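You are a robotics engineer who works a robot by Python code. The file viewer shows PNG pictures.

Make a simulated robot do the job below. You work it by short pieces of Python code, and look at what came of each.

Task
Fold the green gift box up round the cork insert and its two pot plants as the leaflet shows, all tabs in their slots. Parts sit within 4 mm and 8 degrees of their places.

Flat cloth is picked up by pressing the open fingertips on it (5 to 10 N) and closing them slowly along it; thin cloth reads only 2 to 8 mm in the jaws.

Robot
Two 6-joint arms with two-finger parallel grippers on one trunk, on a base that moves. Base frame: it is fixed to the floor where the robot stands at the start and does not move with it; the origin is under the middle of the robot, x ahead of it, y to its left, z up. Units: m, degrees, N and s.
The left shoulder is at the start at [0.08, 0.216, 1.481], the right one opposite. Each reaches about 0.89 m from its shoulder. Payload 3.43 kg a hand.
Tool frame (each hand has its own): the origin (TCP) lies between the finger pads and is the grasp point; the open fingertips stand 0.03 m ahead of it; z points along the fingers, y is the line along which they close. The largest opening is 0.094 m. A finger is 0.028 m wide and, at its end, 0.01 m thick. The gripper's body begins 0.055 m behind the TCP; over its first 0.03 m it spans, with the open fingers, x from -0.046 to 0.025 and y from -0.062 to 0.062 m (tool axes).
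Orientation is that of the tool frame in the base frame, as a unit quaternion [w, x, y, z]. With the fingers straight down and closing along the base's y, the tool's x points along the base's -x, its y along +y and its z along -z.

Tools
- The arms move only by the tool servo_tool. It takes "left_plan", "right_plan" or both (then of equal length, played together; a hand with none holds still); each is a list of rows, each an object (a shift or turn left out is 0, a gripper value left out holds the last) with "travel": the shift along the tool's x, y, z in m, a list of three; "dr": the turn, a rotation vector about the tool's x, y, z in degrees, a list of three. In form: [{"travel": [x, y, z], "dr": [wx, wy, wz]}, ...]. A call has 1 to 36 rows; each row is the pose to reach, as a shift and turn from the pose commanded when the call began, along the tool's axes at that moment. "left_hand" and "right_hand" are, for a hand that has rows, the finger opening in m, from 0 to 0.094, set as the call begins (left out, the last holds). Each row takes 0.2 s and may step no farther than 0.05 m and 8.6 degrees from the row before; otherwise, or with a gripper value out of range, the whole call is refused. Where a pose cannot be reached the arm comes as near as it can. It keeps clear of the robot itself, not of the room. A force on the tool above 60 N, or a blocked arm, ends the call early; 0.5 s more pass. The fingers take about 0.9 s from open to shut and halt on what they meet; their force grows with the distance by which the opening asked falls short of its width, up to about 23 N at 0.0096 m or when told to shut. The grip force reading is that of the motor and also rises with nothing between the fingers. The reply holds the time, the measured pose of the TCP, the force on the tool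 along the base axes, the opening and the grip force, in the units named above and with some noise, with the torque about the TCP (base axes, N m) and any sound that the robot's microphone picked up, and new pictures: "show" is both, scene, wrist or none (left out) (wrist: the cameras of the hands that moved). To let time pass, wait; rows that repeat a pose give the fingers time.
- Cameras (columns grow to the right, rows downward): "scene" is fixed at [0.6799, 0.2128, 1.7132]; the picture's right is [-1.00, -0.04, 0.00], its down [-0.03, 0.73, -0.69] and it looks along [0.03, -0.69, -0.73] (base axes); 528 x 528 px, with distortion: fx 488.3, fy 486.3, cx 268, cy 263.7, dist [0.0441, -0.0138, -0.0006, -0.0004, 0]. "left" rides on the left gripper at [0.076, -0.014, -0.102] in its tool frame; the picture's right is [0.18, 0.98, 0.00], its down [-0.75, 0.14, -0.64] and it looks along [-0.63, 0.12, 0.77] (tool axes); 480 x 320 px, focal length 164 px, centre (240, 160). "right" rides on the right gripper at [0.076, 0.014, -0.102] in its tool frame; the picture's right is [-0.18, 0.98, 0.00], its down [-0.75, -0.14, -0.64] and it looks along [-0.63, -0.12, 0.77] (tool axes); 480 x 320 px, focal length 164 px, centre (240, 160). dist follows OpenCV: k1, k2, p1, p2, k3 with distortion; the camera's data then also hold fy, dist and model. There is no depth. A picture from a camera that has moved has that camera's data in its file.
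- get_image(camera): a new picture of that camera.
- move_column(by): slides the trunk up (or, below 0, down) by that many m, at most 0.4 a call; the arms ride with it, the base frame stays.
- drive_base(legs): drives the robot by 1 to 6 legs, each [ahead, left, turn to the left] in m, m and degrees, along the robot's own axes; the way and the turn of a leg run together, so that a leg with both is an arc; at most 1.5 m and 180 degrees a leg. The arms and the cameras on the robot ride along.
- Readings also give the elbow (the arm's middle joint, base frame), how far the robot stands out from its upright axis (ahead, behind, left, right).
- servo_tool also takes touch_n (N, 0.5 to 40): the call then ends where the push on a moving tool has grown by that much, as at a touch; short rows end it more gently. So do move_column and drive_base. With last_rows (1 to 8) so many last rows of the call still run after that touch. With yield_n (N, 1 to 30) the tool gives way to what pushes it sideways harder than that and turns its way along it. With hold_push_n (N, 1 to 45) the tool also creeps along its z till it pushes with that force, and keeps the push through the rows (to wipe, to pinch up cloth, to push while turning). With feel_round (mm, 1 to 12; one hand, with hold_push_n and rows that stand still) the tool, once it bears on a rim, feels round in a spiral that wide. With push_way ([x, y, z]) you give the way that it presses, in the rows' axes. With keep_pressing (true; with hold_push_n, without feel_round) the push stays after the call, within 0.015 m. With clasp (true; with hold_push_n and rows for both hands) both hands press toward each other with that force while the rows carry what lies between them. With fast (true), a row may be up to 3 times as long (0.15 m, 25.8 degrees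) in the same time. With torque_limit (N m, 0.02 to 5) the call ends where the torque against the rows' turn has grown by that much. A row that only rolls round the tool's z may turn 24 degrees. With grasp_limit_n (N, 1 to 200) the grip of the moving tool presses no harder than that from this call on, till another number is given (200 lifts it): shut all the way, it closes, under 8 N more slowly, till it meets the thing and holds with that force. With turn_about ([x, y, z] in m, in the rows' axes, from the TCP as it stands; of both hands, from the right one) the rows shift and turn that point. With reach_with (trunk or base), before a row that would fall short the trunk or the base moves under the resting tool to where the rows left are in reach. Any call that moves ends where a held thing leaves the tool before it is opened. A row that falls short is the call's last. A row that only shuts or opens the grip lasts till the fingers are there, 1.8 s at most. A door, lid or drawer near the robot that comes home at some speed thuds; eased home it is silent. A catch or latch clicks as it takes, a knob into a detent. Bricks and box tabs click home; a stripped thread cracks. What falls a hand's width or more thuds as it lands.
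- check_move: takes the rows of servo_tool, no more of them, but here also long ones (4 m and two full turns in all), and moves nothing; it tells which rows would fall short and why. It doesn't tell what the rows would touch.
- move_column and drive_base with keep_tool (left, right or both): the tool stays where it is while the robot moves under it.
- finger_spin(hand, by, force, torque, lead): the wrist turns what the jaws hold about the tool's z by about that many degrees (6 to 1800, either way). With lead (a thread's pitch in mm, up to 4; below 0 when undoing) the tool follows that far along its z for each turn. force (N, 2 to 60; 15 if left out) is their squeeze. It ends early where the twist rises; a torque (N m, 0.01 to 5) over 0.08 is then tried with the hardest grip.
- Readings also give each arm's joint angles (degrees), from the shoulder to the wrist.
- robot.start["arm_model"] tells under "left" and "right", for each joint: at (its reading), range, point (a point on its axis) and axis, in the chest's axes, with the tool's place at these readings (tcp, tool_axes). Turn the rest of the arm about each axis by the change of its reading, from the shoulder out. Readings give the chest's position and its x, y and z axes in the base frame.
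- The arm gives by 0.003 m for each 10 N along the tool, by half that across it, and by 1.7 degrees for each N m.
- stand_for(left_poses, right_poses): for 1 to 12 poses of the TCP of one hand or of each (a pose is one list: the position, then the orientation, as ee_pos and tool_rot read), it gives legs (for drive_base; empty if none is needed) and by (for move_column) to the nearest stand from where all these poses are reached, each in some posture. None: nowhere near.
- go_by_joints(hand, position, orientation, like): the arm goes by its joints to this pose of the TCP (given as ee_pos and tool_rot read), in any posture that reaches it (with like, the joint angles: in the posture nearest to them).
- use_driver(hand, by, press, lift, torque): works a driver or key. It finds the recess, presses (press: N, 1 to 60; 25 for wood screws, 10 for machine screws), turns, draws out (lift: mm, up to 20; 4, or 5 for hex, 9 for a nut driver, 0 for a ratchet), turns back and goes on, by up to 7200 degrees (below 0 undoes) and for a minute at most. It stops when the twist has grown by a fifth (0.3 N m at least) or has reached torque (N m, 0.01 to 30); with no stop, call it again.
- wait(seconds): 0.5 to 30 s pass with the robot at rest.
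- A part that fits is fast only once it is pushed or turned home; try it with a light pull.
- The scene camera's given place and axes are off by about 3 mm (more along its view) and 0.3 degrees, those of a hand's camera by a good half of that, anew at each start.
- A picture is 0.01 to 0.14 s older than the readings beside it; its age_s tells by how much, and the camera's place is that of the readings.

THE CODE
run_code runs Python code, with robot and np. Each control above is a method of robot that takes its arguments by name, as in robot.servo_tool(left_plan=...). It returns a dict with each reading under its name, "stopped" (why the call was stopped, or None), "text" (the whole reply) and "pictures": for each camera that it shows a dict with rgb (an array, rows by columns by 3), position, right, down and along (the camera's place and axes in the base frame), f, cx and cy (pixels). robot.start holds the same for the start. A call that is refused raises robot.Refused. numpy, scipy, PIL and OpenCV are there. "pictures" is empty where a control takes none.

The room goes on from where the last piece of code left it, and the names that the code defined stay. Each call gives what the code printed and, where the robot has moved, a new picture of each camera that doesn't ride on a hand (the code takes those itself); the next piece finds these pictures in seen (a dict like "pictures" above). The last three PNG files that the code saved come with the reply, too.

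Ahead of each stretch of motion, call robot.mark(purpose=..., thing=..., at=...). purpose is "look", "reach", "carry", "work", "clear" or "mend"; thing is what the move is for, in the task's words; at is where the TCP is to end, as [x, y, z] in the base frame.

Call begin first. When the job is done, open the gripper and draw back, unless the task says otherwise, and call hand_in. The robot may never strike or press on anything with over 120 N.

Request:
begin()

```text
The code runs in /workdir/runs/start0.
time: 0.0
left_ee_pos: [0.5313, -0.02, 1.0761]
left_tool_rot: [-0.001, 0.0, 1.0, 0.0]
left_contact_force: [0.8, -1.0, -0.6]
left_ft_torque: [-0.01, -0.01, -0.01]
left_finger_gap: 0.0942
left_grasp_force: 0.1
left_joint angles: [-27.5, 28.5, 0.0, 86.6, 0.0, -115.1, 27.5]
left_elbow: [0.2597, 0.1223, 1.1821]
right_ee_pos: [0.337, -0.3825, 1.0124]
right_tool_rot: [0.001, 0.001, 1.0, 0.0]
right_contact_force: [0.0, -0.3, 0.8]
right_ft_torque: [0.01, -0.01, -0.02]
right_finger_gap: 0.0941
right_grasp_force: 0.0
right_joint angles: [32.9, -5.8, 0.0, 120.5, -0.1, -114.6, -32.9]
right_elbow: [0.0813, -0.217, 1.1171]
trunk travel left (down, up): [-0.813, 0.027]
robot x, y, heading: [0.0012, -0.001, 0.1]
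stands out: [0.584, 0.332, 0.31, 0.444]
chest position: [-0.0005, -0.0002, 1.4814]
chest axes: [[1.0, 0.0, -0.0002], [0.0, 1.0, 0.0001], [0.0002, -0.0001, 1.0]]
at 0 s; pictures: scene
```

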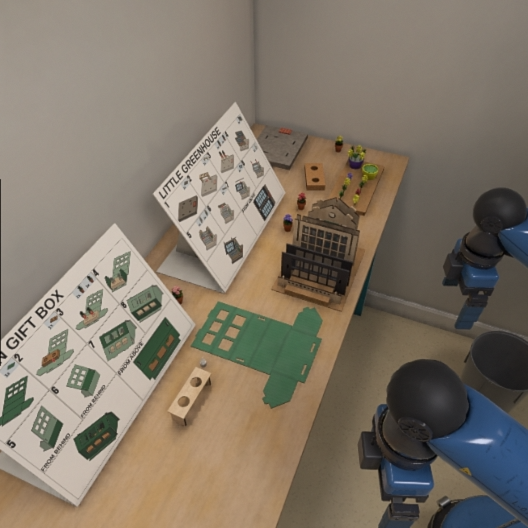

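```python
from PIL import Image
import cv2
print(robot.start.keys())
print(robot.start['arm_model'])
def save(p,name,scale=1,crop=None):
    im=Image.fromarray(p['rgb'])
    if crop: im=im.crop(crop)
    if scale!=1: im=im.resize((int(im.width*scale),int(im.height*scale)),Image.LANCZOS)
    im.save(name)
for c in ['scene','left','right']:
    r=robot.get_image(camera=c)
    p=r['pictures'][c]
    print(c,{k:v for k,v in p.items() if k!='rgb'})
    save(p,c+'.png',2)
```

```text
dict_keys(['stopped', 'text', 'time', 'left_ee_pos', 'left_tool_rot', 'left_contact_force', 'left_ft_torque', 'left_finger_gap', 'left_grasp_force', 'left_joint angles', 'left_elbow', 'right_ee_pos', 'right_tool_rot', 'right_contact_force', 'right_ft_torque', 'right_finger_gap', 'right_grasp_force', 'right_joint angles', 'right_elbow', 'trunk travel left (down, up)', 'robot x, y, heading', 'stands out', 'chest position', 'chest axes', 'pictures', 'arm_model'])
{'left': {'at': [-27.55, 28.53, 0.0, 86.57, 0.0, -115.1, 27.55], 'range': [[-107.0, 107.0], [-66.0, 124.0], [0.0, 0.0], [2.0, 147.0], [-164.0, 164.0], [-115.0, 115.0], [-172.0, 172.0]], 'point': [[0.0797, 0.2158, 0.1021], [0.0797, 0.2157, 0.0002], [0.1258, 0.1917, -0.0953], [0.2621, 0.1206, -0.3005], [0.3576, 0.0708, -0.2909], [0.531, -0.0196, -0.1992], [0.531, -0.0196, -0.2692]], 'axis': [[-0.0002, 0.0001, 1.0], [-0.4625, -0.8866, 0.0], [0.0, 0.0, 0.0], [-0.4625, -0.8866, 0.0], [-0.8028, 0.4188, -0.4244], [-0.4624, -0.8867, -0.0001], [-0.0002, 0.0, 1.0]], 'slides': [False, False, False, False, False, False, False], 'tcp': [0.531, -0.0196, -0.4042], 'tool_axes': [[-1.0, -0.0001, -0.0002], [-0.0001, 1.0, 0.0], [0.0002, 0.0, -1.0]]}, 'right': {'at': [32.88, -5.76, 0.0, 120.52, -0.07, -114.57, -32.88], 'range': [[-107.0, 107.0], [-66.0, 124.0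], [0.0, 0.0], [2.0, 147.0], [-164.0, 164.0], [-115.0, 115.0], [-172.0, 172.0]], 'point': [[0.0797, -0.2155, 0.1021], [0.0797, -0.2155, 0.0002], [0.0706, -0.2096, -0.1079], [0.0802, -0.2158, -0.3641], [0.1707, -0.2743, -0.3551], [0.3353, -0.3808, -0.2646], [0.3355, -0.381, -0.3346]], 'axis': [[0.0002, -0.0001, -1.0], [-0.543, -0.8398, 0.0], [0.0, 0.0, 0.0], [-0.543, -0.8398, 0.0], [0.7625, -0.493, 0.4191], [-0.5434, -0.8395, 0.001], [0.0024, -0.0028, -1.0]], 'slides': [False, False, False, False, False, False, False], 'tcp': [0.3358, -0.3813, -0.4696], 'tool_axes': [[-1.0, 0.0005, -0.0024], [0.0005, 1.0, -0.0028], [0.0024, -0.0028, -1.0]]}}
scene {'position': array([0.6799, 0.2128, 1.7132]), 'right': array([-0.9992, -0.0402,  0.    ]), 'down': array([-0.0292,  0.7262, -0.6869]), 'along': array([ 0.0276, -0.6863, -0.7268]), 'f': 488.3, 'cx': 268.0, 'cy': 263.7, 'fy': 486.3, 'dist': array([ 0.0441, -0.0138, -0.0006, -0.0004,  0.    ]), 'model': 'radial', 'age_s': 0.051}
left {'position': array([ 0.4557, -0.0327,  1.1783]), 'right': array([-1.848e-01,  9.828e-01, -8.000e-04]), 'down': array([0.753 , 0.1421, 0.6425]), 'along': array([ 0.6316,  0.118 , -0.7663]), 'f': 163.9, 'cx': 240.0, 'cy': 160.0, 'age_s': 0.034}
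right {'position': array([ 0.2592, -0.3664,  1.1127]), 'right': array([ 0.1845,  0.9828, -0.0032]), 'down': array([ 0.7525, -0.1392,  0.6437]), 'along': array([ 0.6322, -0.1211, -0.7653]), 'f': 163.9, 'cx': 240.0, 'cy': 160.0, 'age_s': 0.044}
at 0 s; pictures: scene.png, left.png, right.png
```

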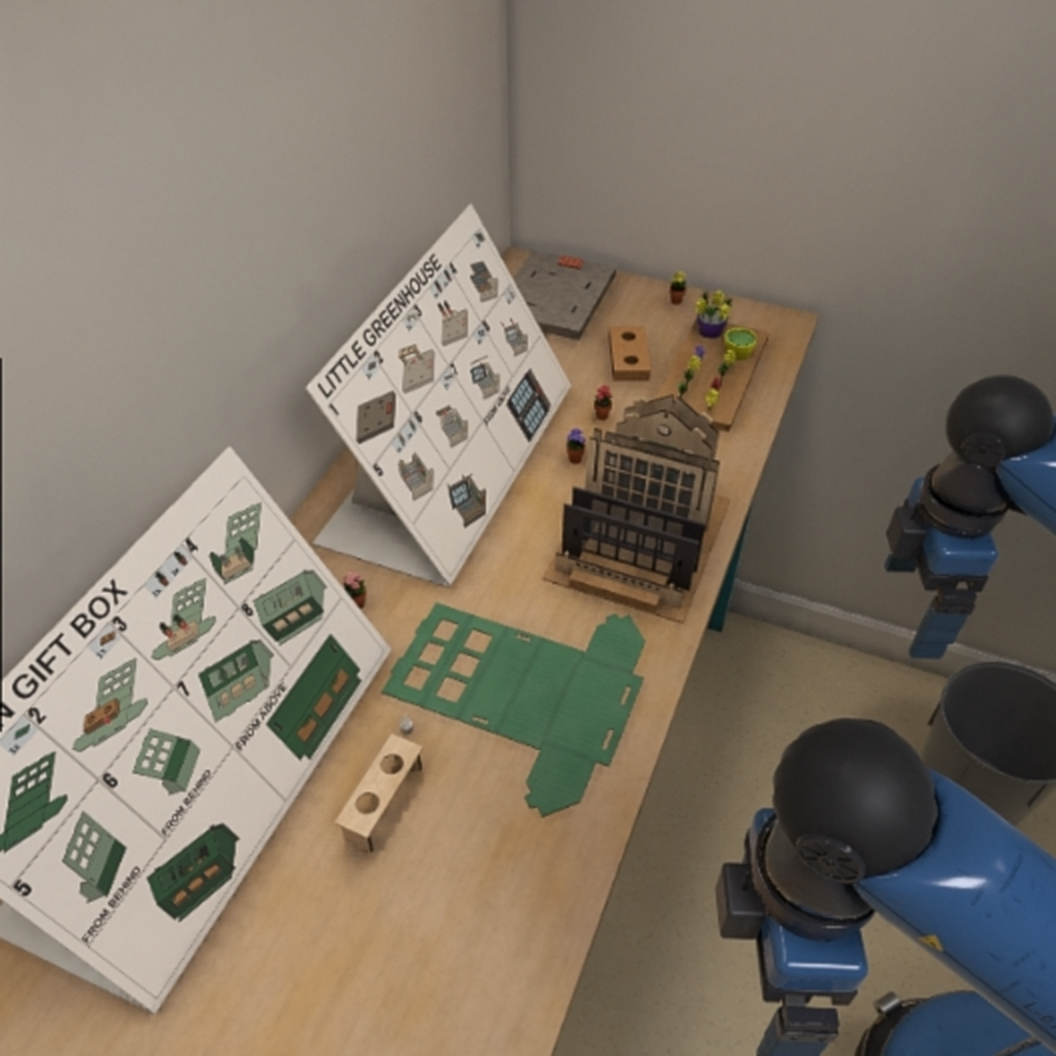

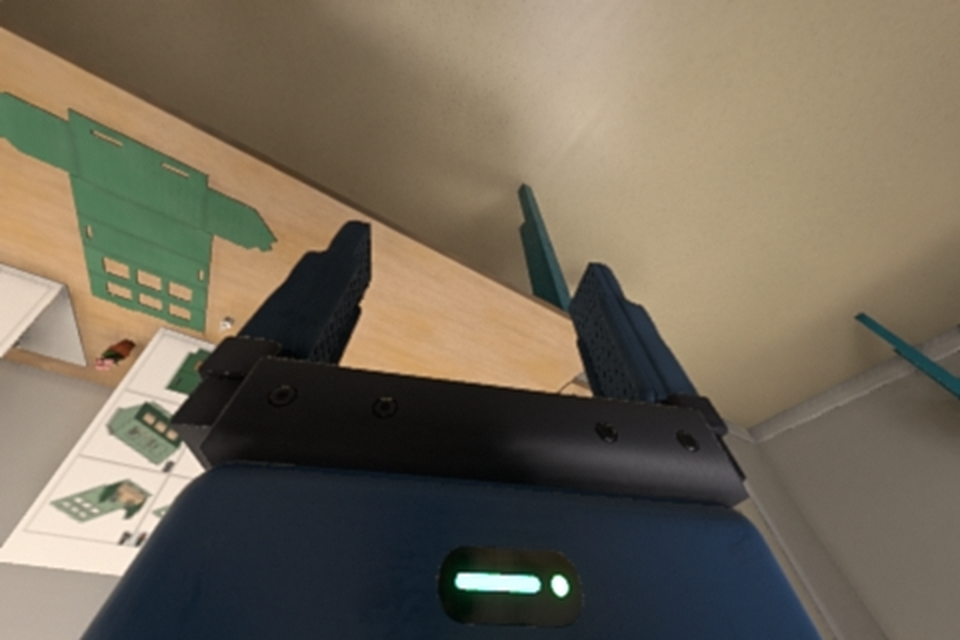

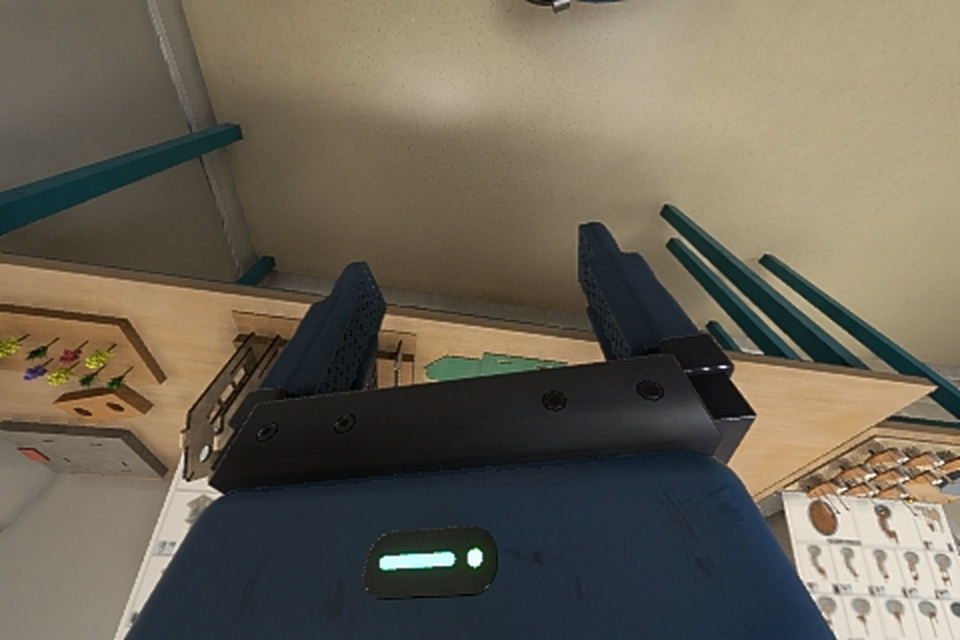

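```python
def avg(c,n=8):
    ps=[robot.get_image(camera=c)['pictures'][c] for _ in range(n)]
    p=dict(ps[-1]); p['rgb']=np.clip(np.mean([q['rgb'].astype(float) for q in ps],0)+.5,0,255).astype(np.uint8)
    for k in ['position','right','down','along']:
        p[k]=np.mean([q[k] for q in ps],0)
    return p
S0=avg('scene',16)
L0=avg('left',8); R0=avg('right',8)
# leaflet corners: top right (115,223), bottom right(195,324), bottom left (77,505), top left?
img=S0['rgb']
src=np.float32([[115.5,223.5],[195.5,324],[77,506],[-60,382]])
dst=np.float32([[1400,0],[1400,1000],[0,1000],[0,0]])
H=cv2.getPerspectiveTransform(src,dst)
Image.fromarray(cv2.warpPerspective(img,H,(1400,1000),flags=cv2.INTER_CUBIC)).save('leaf.png')
save(S0,'a.png',5,(150,270,350,440))
save(S0,'b.png',5,(240,110,420,320))
```

```text
at 0 s; pictures: leaf.png, a.png, b.png
```

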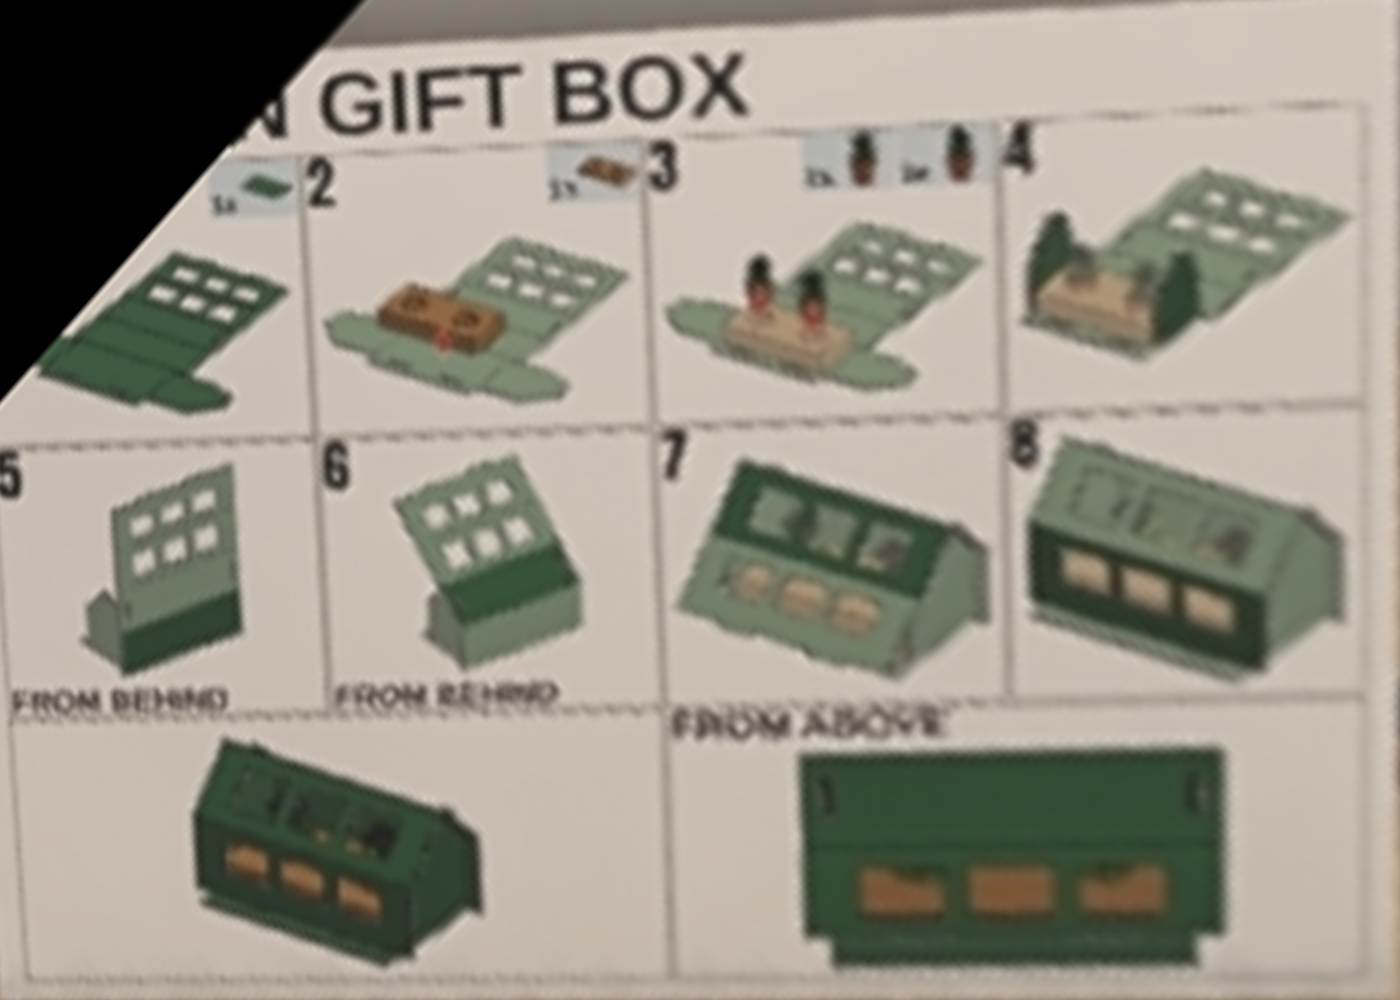

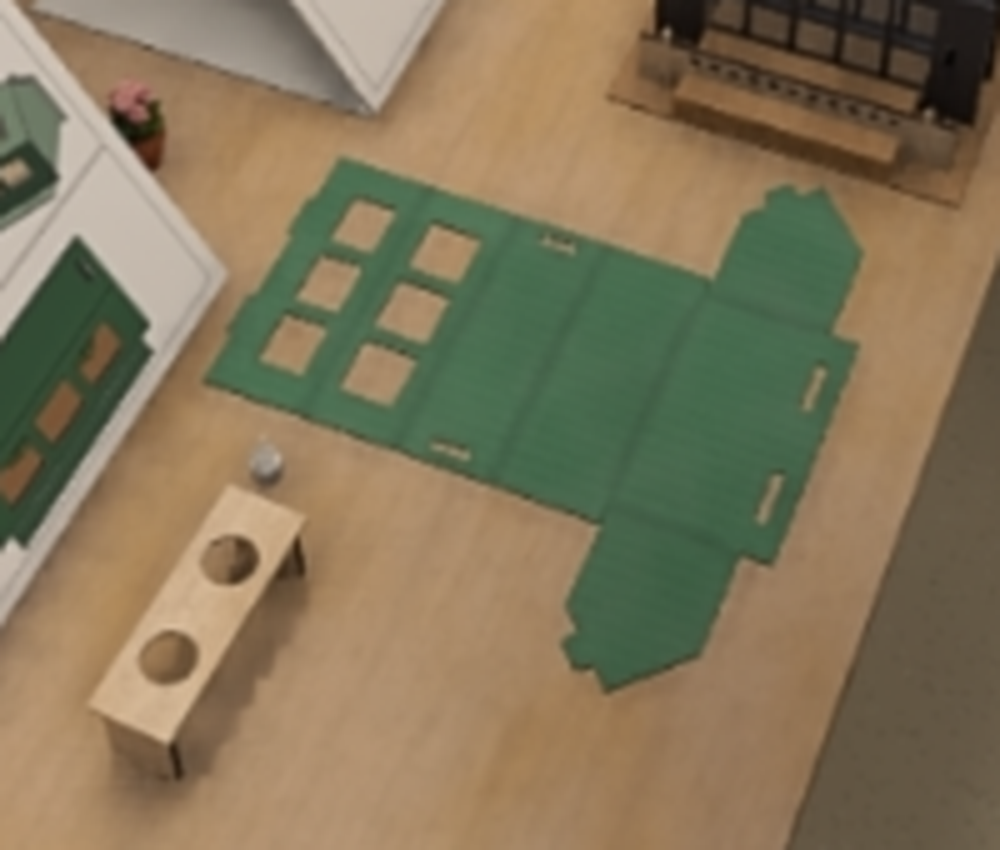

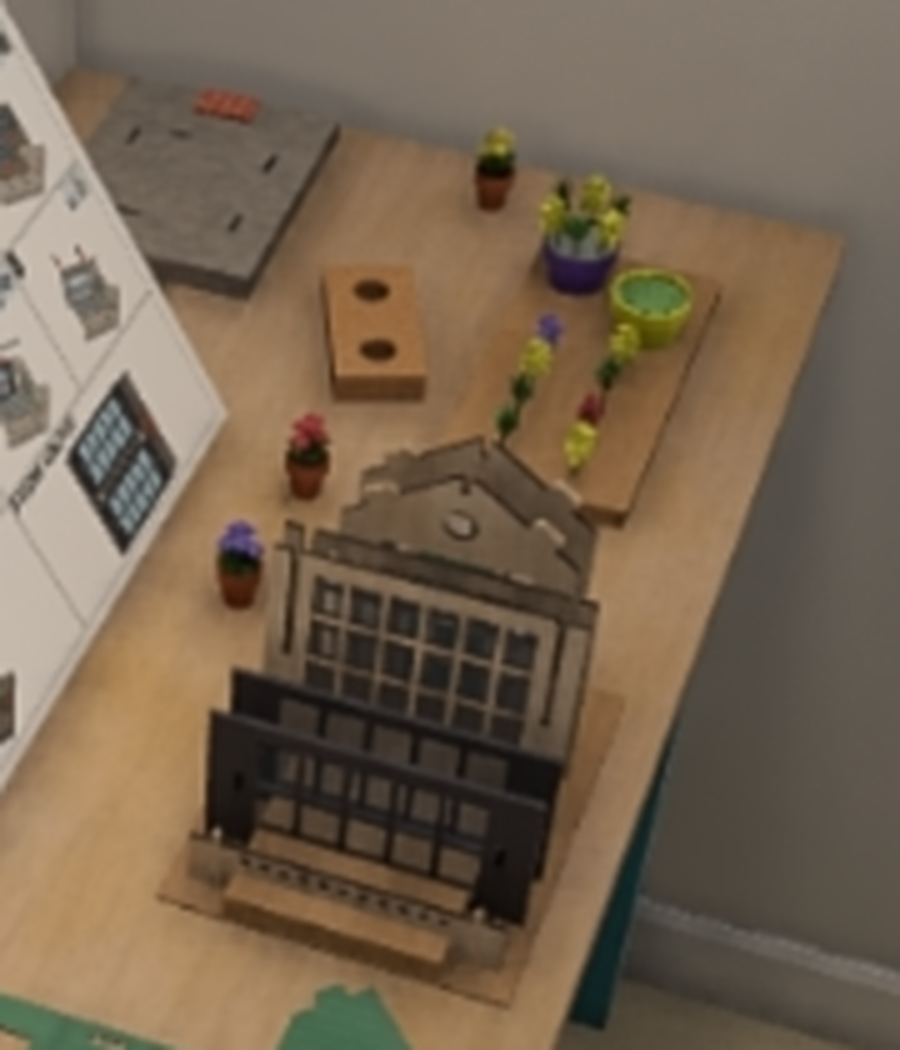

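```python
def ray(p,u,v):
    f=p['f']; fy=p.get('fy',f)
    if 'dist' in p and p['dist'] is not None:
        K=np.array([[f,0,p['cx']],[0,fy,p['cy']],[0,0,1.]])
        x,y=cv2.undistortPoints(np.array([[[u,v]]],float),K,np.array(p['dist'],float))[0,0]
    else: x,y=(u-p['cx'])/f,(v-p['cy'])/fy
    d=x*np.array(p['right'])+y*np.array(p['down'])+np.array(p['along'])
    return np.array(p['position']),d/np.linalg.norm(d)
def proj(p,X):
    X=np.atleast_2d(X)-p['position']
    z=X@p['along']; x=X@p['right']/z; y=X@p['down']/z
    f=p['f']; fy=p.get('fy',f)
    if 'dist' in p and p['dist'] is not None:
        k1,k2,p1,p2,k3=p['dist']; r2=x*x+y*y
        k=1+k1*r2+k2*r2*r2
        x,y=x*k+2*p1*x*y+p2*(r2+2*x*x), y*k+p1*(r2+2*y*y)+2*p2*x*y
    return np.stack([f*x+p['cx'],fy*y+p['cy']],1)
def onz(p,u,v,z):
    o,d=ray(p,u,v); return o+d*(z-o[2])/d[2]
def tri(*obs):
    A=np.zeros((3,3));b=np.zeros(3);rs=[]
    for p,u,v in obs:
        o,d=ray(p,u,v); M=np.eye(3)-np.outer(d,d);A+=M;b+=M@o;rs.append((o,M))
    X=np.linalg.solve(A,b)
    return X,[round(float(np.linalg.norm(M@(X-o))),4) for o,M in rs]
np.set_printoptions(precision=4,suppress=True)
save(L0,'a.png',6,(0,30,170,200))
save(L0,'b.png',8,(0,150,130,300))
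save(R0,'c.png',6,(0,110,220,260))
```

```text
at 0 s; pictures: a.png, b.png, c.png
```

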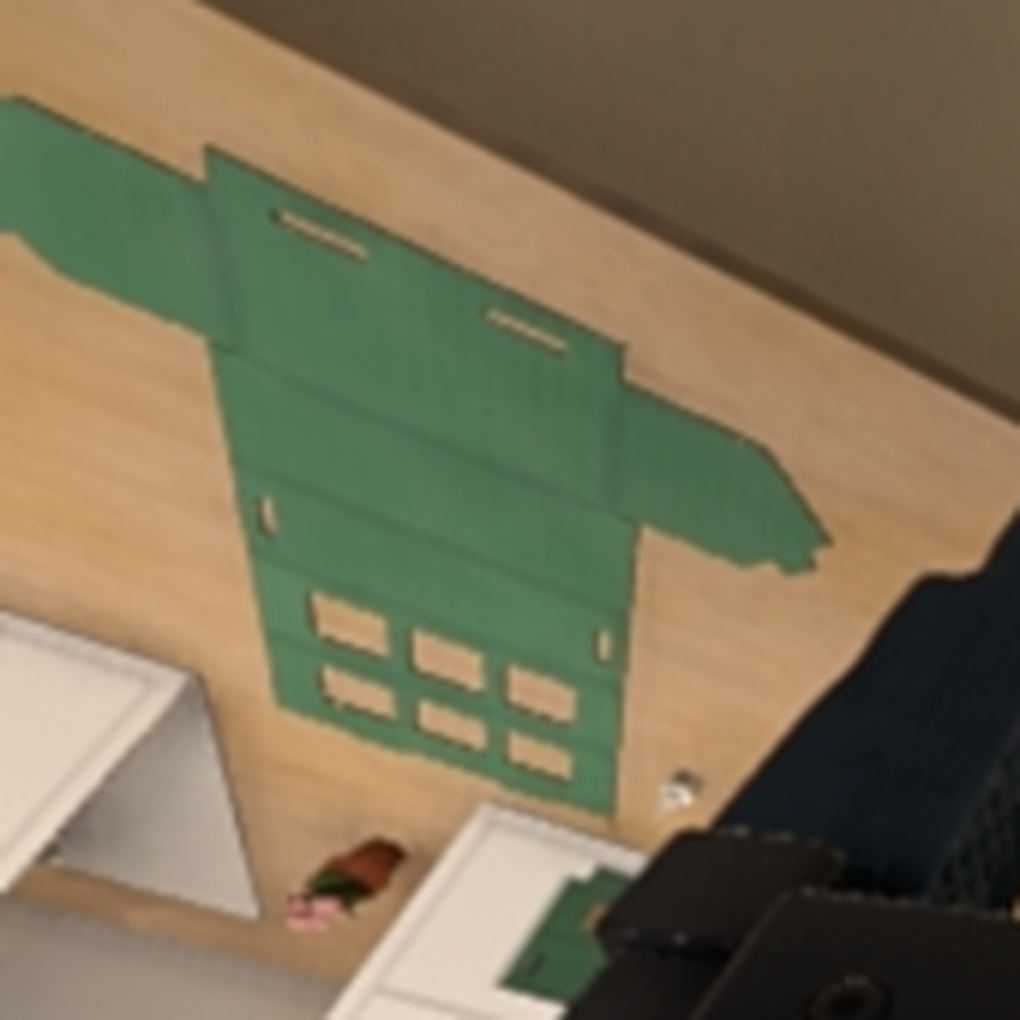

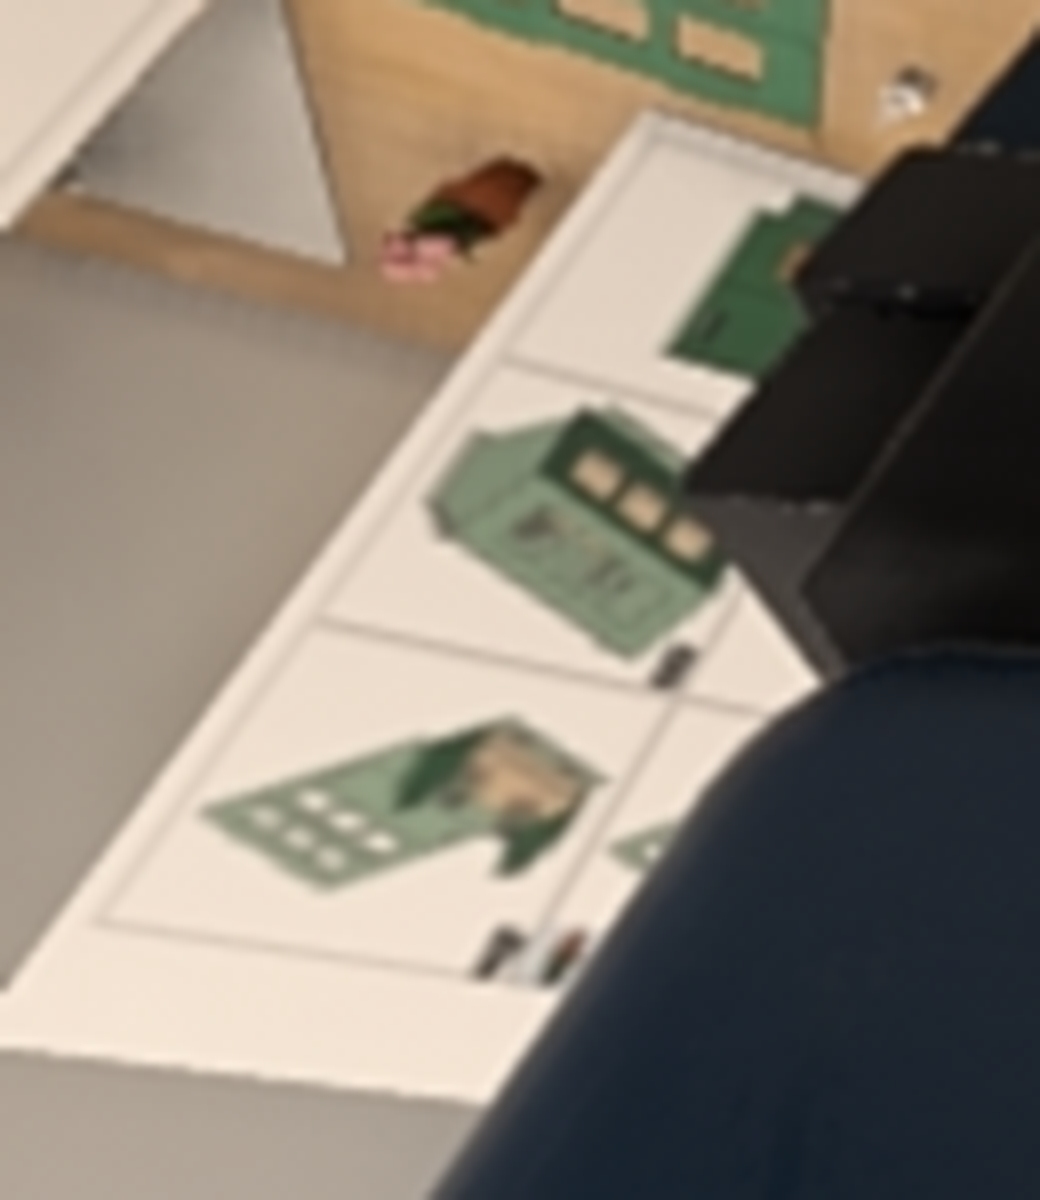

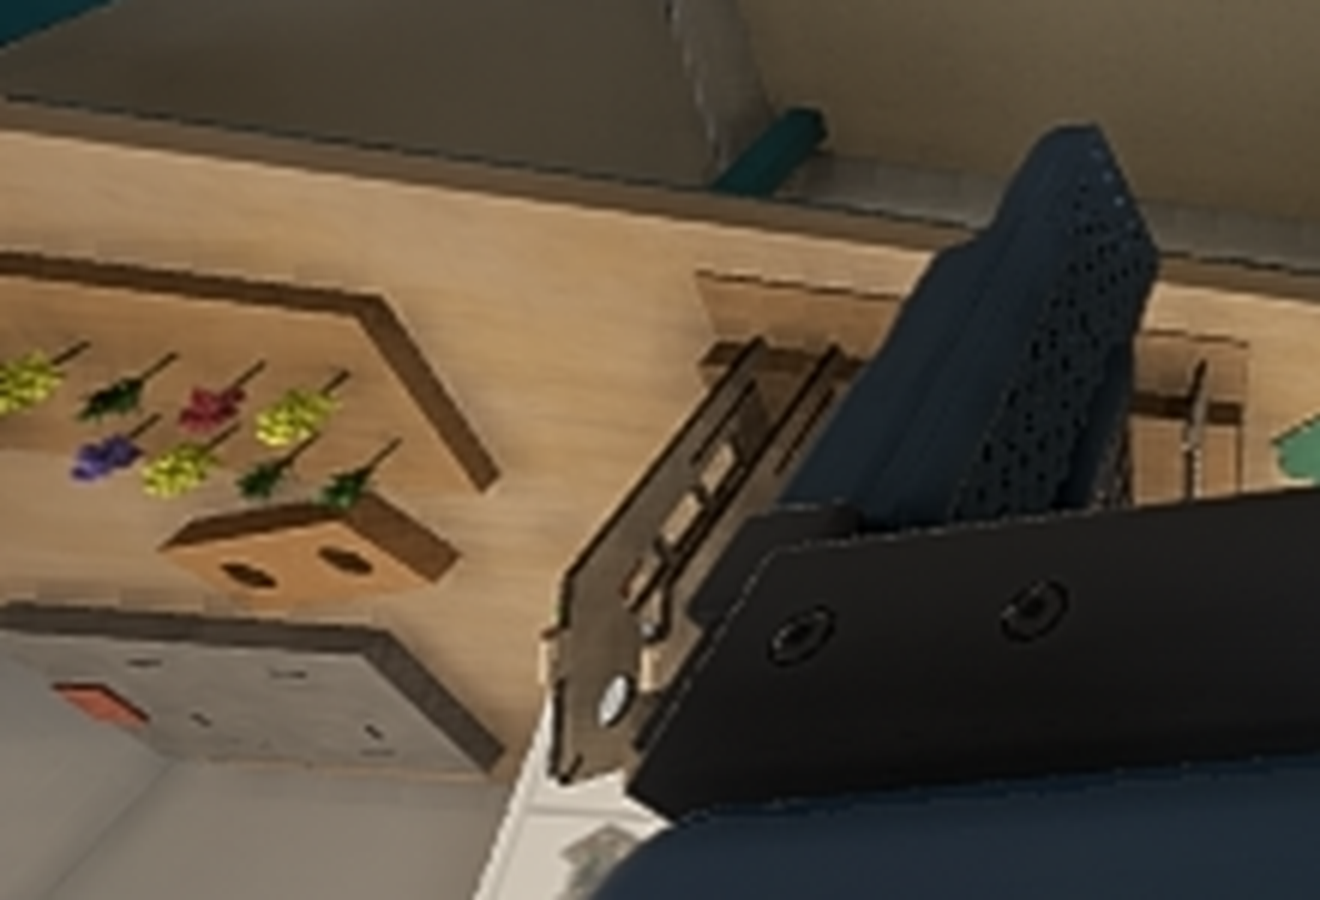

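```python
def sa(x,y): return (S0,150+x/5-.5,270+y/5-.5)
def la(x,y): return (L0,x/6-.5,30+y/6-.5)
for s,l in [((858,344),(207,148)),((773,564),(625,347)),((601,521),(640,523)),((712,279),(208,338)),((340,158),(277,703)),((205,381),(612,820)),((609,691),(830,543))]:
    print(tri(sa(*s),la(*l)))
def sb(x,y): return (S0,240+x/5-.5,110+y/5-.5)
def rc(x,y): return (R0,x/6-.5,110+y/6-.5)
print('cork holes',tri(sb(372,290),rc(250,575)),tri(sb(378,349),rc(346,560)))
print('pink',tri(sa(135,100),la(312,912)))
def topview(p,z,x0,x1,y0,y1,res=0.001):
    # image: up = +x, right = -y
    xs=np.arange(x1,x0,-res); ys=np.arange(y1,y0,-res)
    X,Y=np.meshgrid(xs,ys,indexing='ij')
    P=np.stack([X.ravel(),Y.ravel(),np.full(X.size,z)],1)
    uv=proj(p,P).reshape(len(xs),len(ys),2).astype(np.float32)
    return cv2.remap(p['rgb'],uv[...,0],uv[...,1],cv2.INTER_CUBIC)
src=np.float32([[235.5,102.5],[286,193],[224.5,293],[153,192]])
dst=np.float32([[1400,0],[1400,1000],[0,1000],[0,0]])
H=cv2.getPerspectiveTransform(src,dst)
Image.fromarray(cv2.warpPerspective(S0['rgb'],H,(1400,1000),flags=cv2.INTER_CUBIC)).save('leaf.png')
save(S0,'a.png',14,(60,255,125,335))
```

```text
(array([ 0.5834, -0.4379,  0.781 ]), [0.0015, 0.0015])
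(array([ 0.6248, -0.3189,  0.7848]), [0.0005, 0.0005])
(array([ 0.6984, -0.3339,  0.7892]), [0.0007, 0.0007])
(array([ 0.6504, -0.4687,  0.7861]), [0.002, 0.002])
(array([ 0.8313, -0.5328,  0.7891]), [0.0028, 0.0028])
(array([ 0.8768, -0.3963,  0.7954]), [0.0012, 0.0012])
(array([ 0.6921, -0.2552,  0.7911]), [0.0004, 0.0004])
cork holes (array([ 0.5852, -1.0762,  0.8028]), [0.0036, 0.0036]) (array([ 0.5833, -1.0145,  0.8026]), [0.0032, 0.0032])
pink (array([ 0.9228, -0.5222,  0.8404]), [0.0023, 0.0023])
at 0 s; pictures: leaf.png, a.png
```

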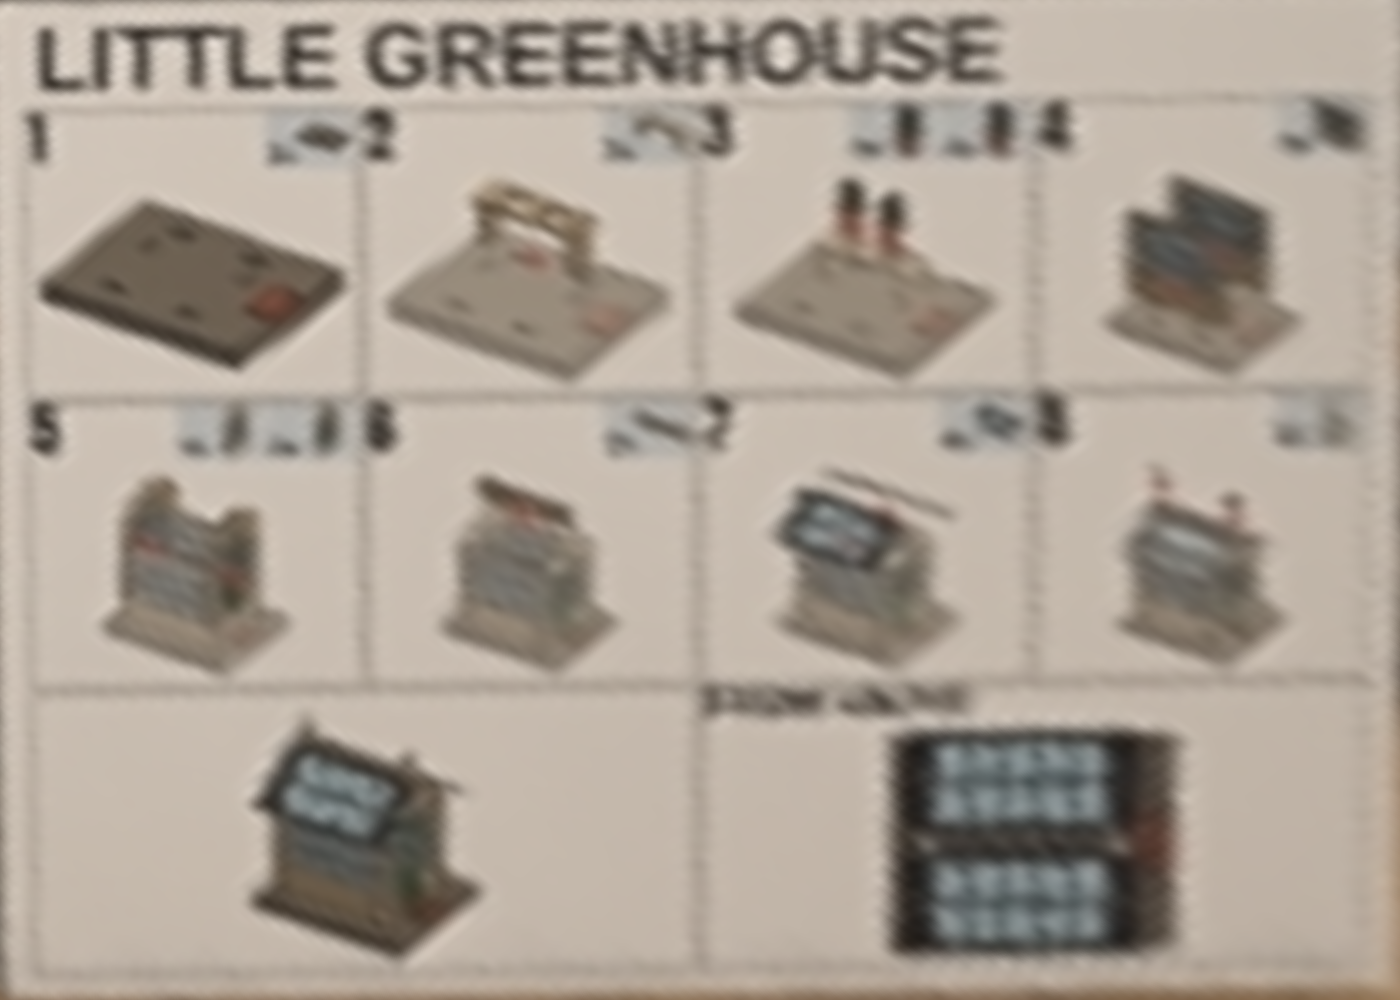

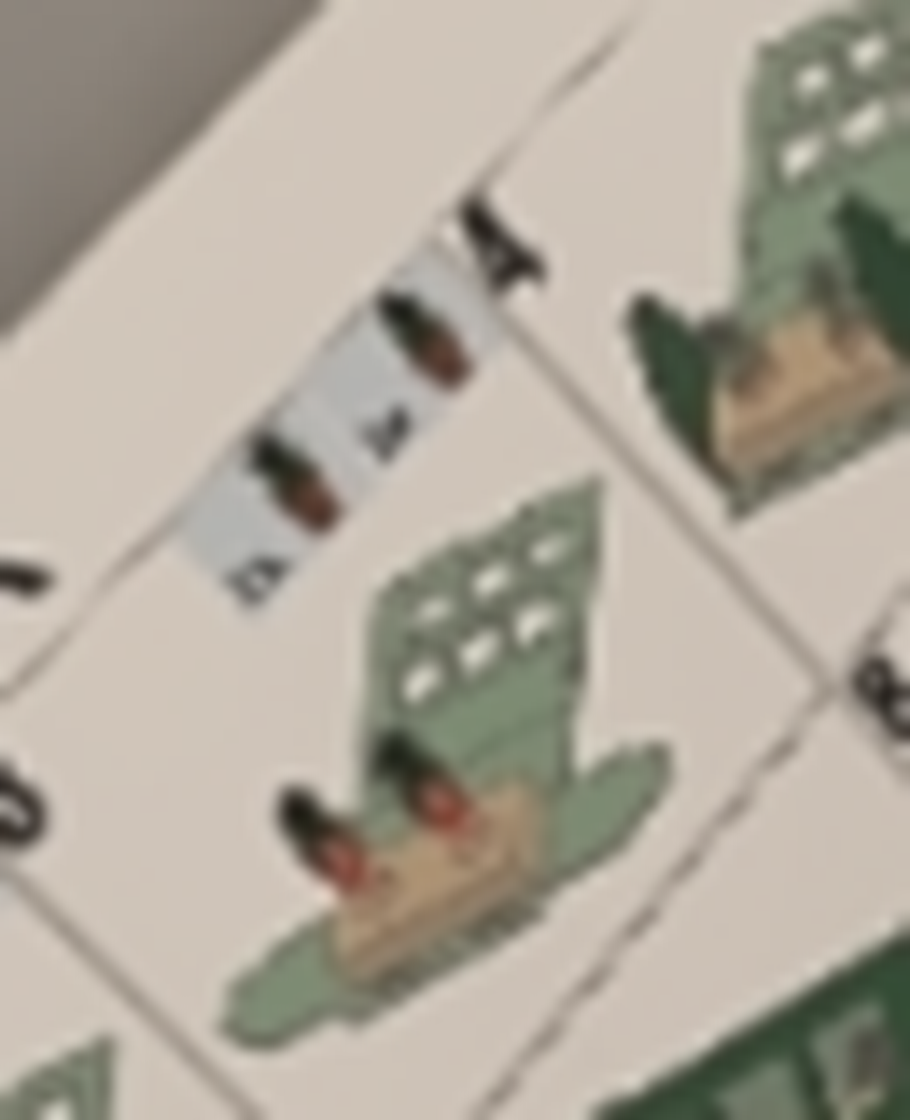

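```python
ZT=0.785
def grid(im,x0,x1,y0,y1,res,step=0.1):
    im=im.copy()
    for x in np.arange(np.ceil(x0/step)*step,x1,step):
        r=int(round((x1-x)/res)); cv2.line(im,(0,r),(12,r),(255,255,0),1); cv2.putText(im,'%.2f'%x,(14,r+4),0,0.4,(255,255,0),1)
        for y in np.arange(np.ceil(y0/step)*step,y1,step):
            c=int(round((y1-y)/res)); cv2.drawMarker(im,(c,r),(255,255,0),cv2.MARKER_CROSS,5,1)
    for y in np.arange(np.ceil(y0/step)*step,y1,step):
        c=int(round((y1-y)/res)); cv2.line(im,(c,0),(c,12),(255,255,0),1); cv2.putText(im,'%.2f'%y,(c-15,24),0,0.4,(255,255,0),1)
    return im
Image.fromarray(grid(topview(S0,ZT,0.2,1.25,-1.4,0.1,0.001),0.2,1.25,-1.4,0.1,0.001)).save('a.png')
ims=[]
for (u,v) in [(177,295),(287.5,222.5),(301.5,201),(339,143.5)]:
    P=onz(S0,u,v,ZT+0.025); d=(P-S0['position'])@S0['along']; print(P,d)
    # virtual camera facing
    o=S0['position']; a=(P-o)/np.linalg.norm(P-o); r=np.cross(a,[0,0,1]); r/=np.linalg.norm(r); dn=np.cross(a,r)
    g=np.arange(-0.025,0.025,0.00015); h=np.arange(-0.045,0.045,0.00015)
    G,Hh=np.meshgrid(g,h); Q=P+G.reshape(-1,1)*r+Hh.reshape(-1,1)*dn
    uv=proj(S0,Q).reshape(len(h),len(g),2).astype(np.float32)
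    ims.append(cv2.remap(S0['rgb'],uv[...,0],uv[...,1],cv2.INTER_CUBIC))
Image.fromarray(np.hstack(ims)).save('b.png')
```

```text
[ 0.9278 -0.5278  0.81  ] 1.171551864743616
[ 0.6666 -0.7995  0.81  ] 1.3508179764171404
[ 0.6274 -0.8945  0.81  ] 1.4149327895403103
[ 0.5018 -1.1977  0.81  ] 1.6195814536044995
at 0 s; pictures: a.png, b.png
```

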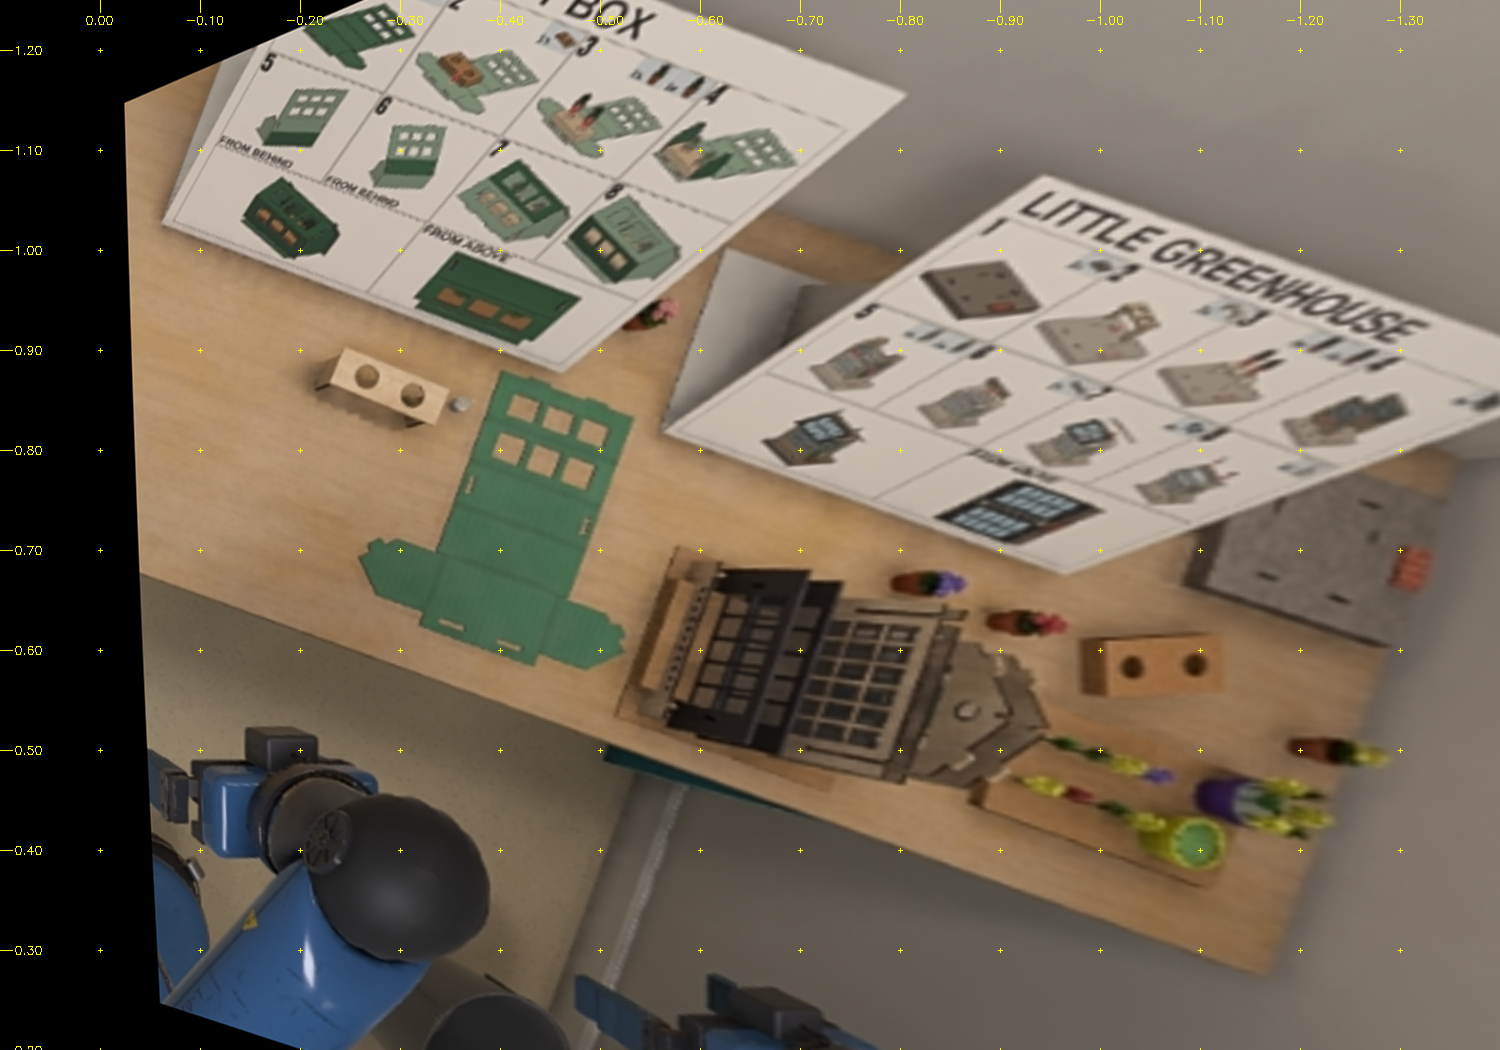

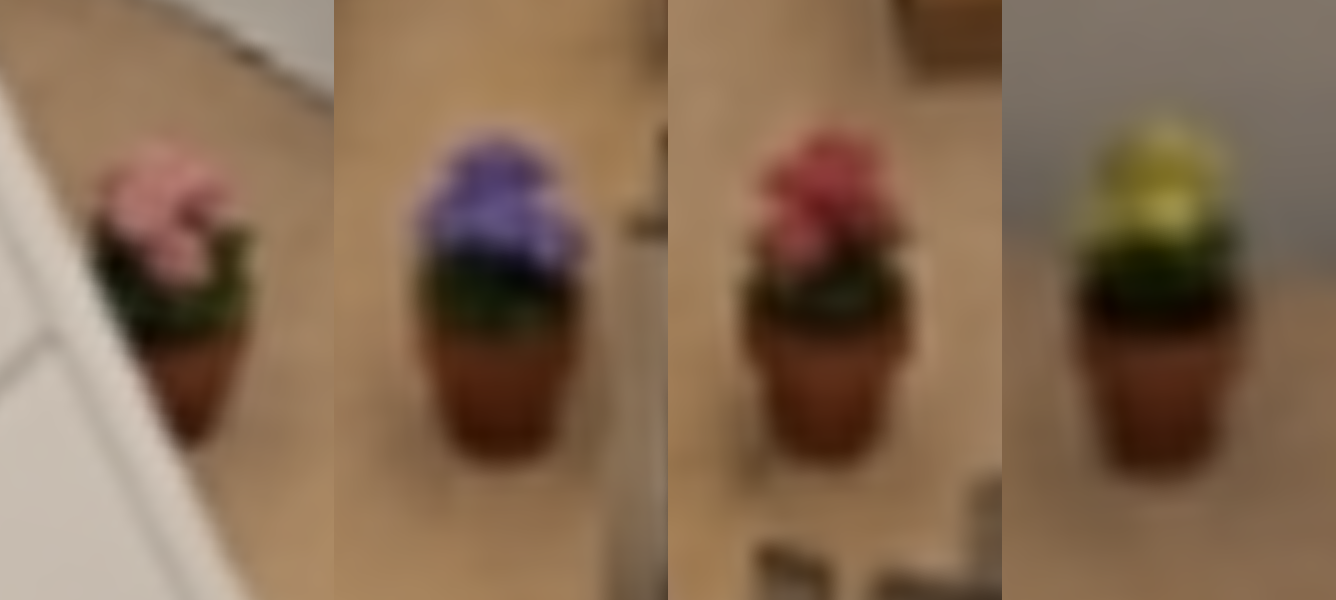

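```python
from scipy.spatial.transform import Rotation as Rot, Slerp
e1=onz(S0,277.5,527,ZT); e2=onz(S0,408.5,157,ZT); print(e1,e2)
bv=(e1-e2); bv/=np.linalg.norm(bv); av=np.array([bv[1],-bv[0],0]); print(av,bv,np.degrees(np.arctan2(av[1],av[0])))
for z in [0,0.25,0.3,0.35]:
    print('bin',z,onz(S0,500,360,z),onz(S0,470,360,z),onz(S0,505,389,z))
print('bin foot',onz(S0,463,378,0),onz(S0,490,412,0))
print('leg',onz(R0,120,65,0),onz(R0,333,105,0),onz(R0,334,121,0),onz(R0,382,130,0),onz(R0,135,131,0),onz(S0,357,315,0))
print('base front',onz(R0,285,5,0.1),onz(R0,285,5,0.2), onz(S0,432,520,0.1),onz(S0,440,498,0.2))
print('wall',onz(S0,367,304,0),onz(S0,520,338,0))
save(S0,'a.png',5,(330,160,528,400))
save(S0,'b.png',5,(340,340,528,528))
import inspect
print([m for m in dir(robot) if not m.startswith('_')])
```

```text
[ 0.6736 -0.0398  0.785 ] [ 0.2745 -1.1646  0.785 ]
[ 0.9424 -0.3344  0.    ] [0.3344 0.9424 0.    ] -19.538223140140225
bin 0 [-0.2115 -0.9061  0.    ] [-0.092  -0.9005  0.    ] [-0.1931 -0.7757  0.    ]
bin 0.25 [-0.0814 -0.7428  0.25  ] [ 0.0207 -0.738   0.25  ] [-0.0657 -0.6315  0.25  ]
bin 0.3 [-0.0554 -0.7102  0.3   ] [ 0.0432 -0.7055  0.3   ] [-0.0402 -0.6026  0.3   ]
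bin 0.35 [-0.0294 -0.6775  0.35  ] [ 0.0657 -0.673   0.35  ] [-0.0147 -0.5738  0.35  ]
bin foot [-0.0446 -0.8163  0.    ] [-0.1099 -0.6771  0.    ]
leg [ 0.3189 -1.1108  0.    ] [0.8074 0.1806 0.    ] [0.935  0.2087 0.    ] [1.081 0.583 0.   ] [ 0.7423 -1.2875  0.    ] [ 0.3427 -1.1101 -0.    ]
base front [ 0.238  -0.1599  0.1   ] [ 0.2401 -0.1803  0.2   ] [ 0.2056 -0.2663  0.1   ] [ 0.2003 -0.2965  0.2   ]
wall [ 0.2928 -1.174   0.    ] [-0.3246 -1.0182  0.    ]
['Refused', 'start']
at 0 s; pictures: a.png, b.png
```

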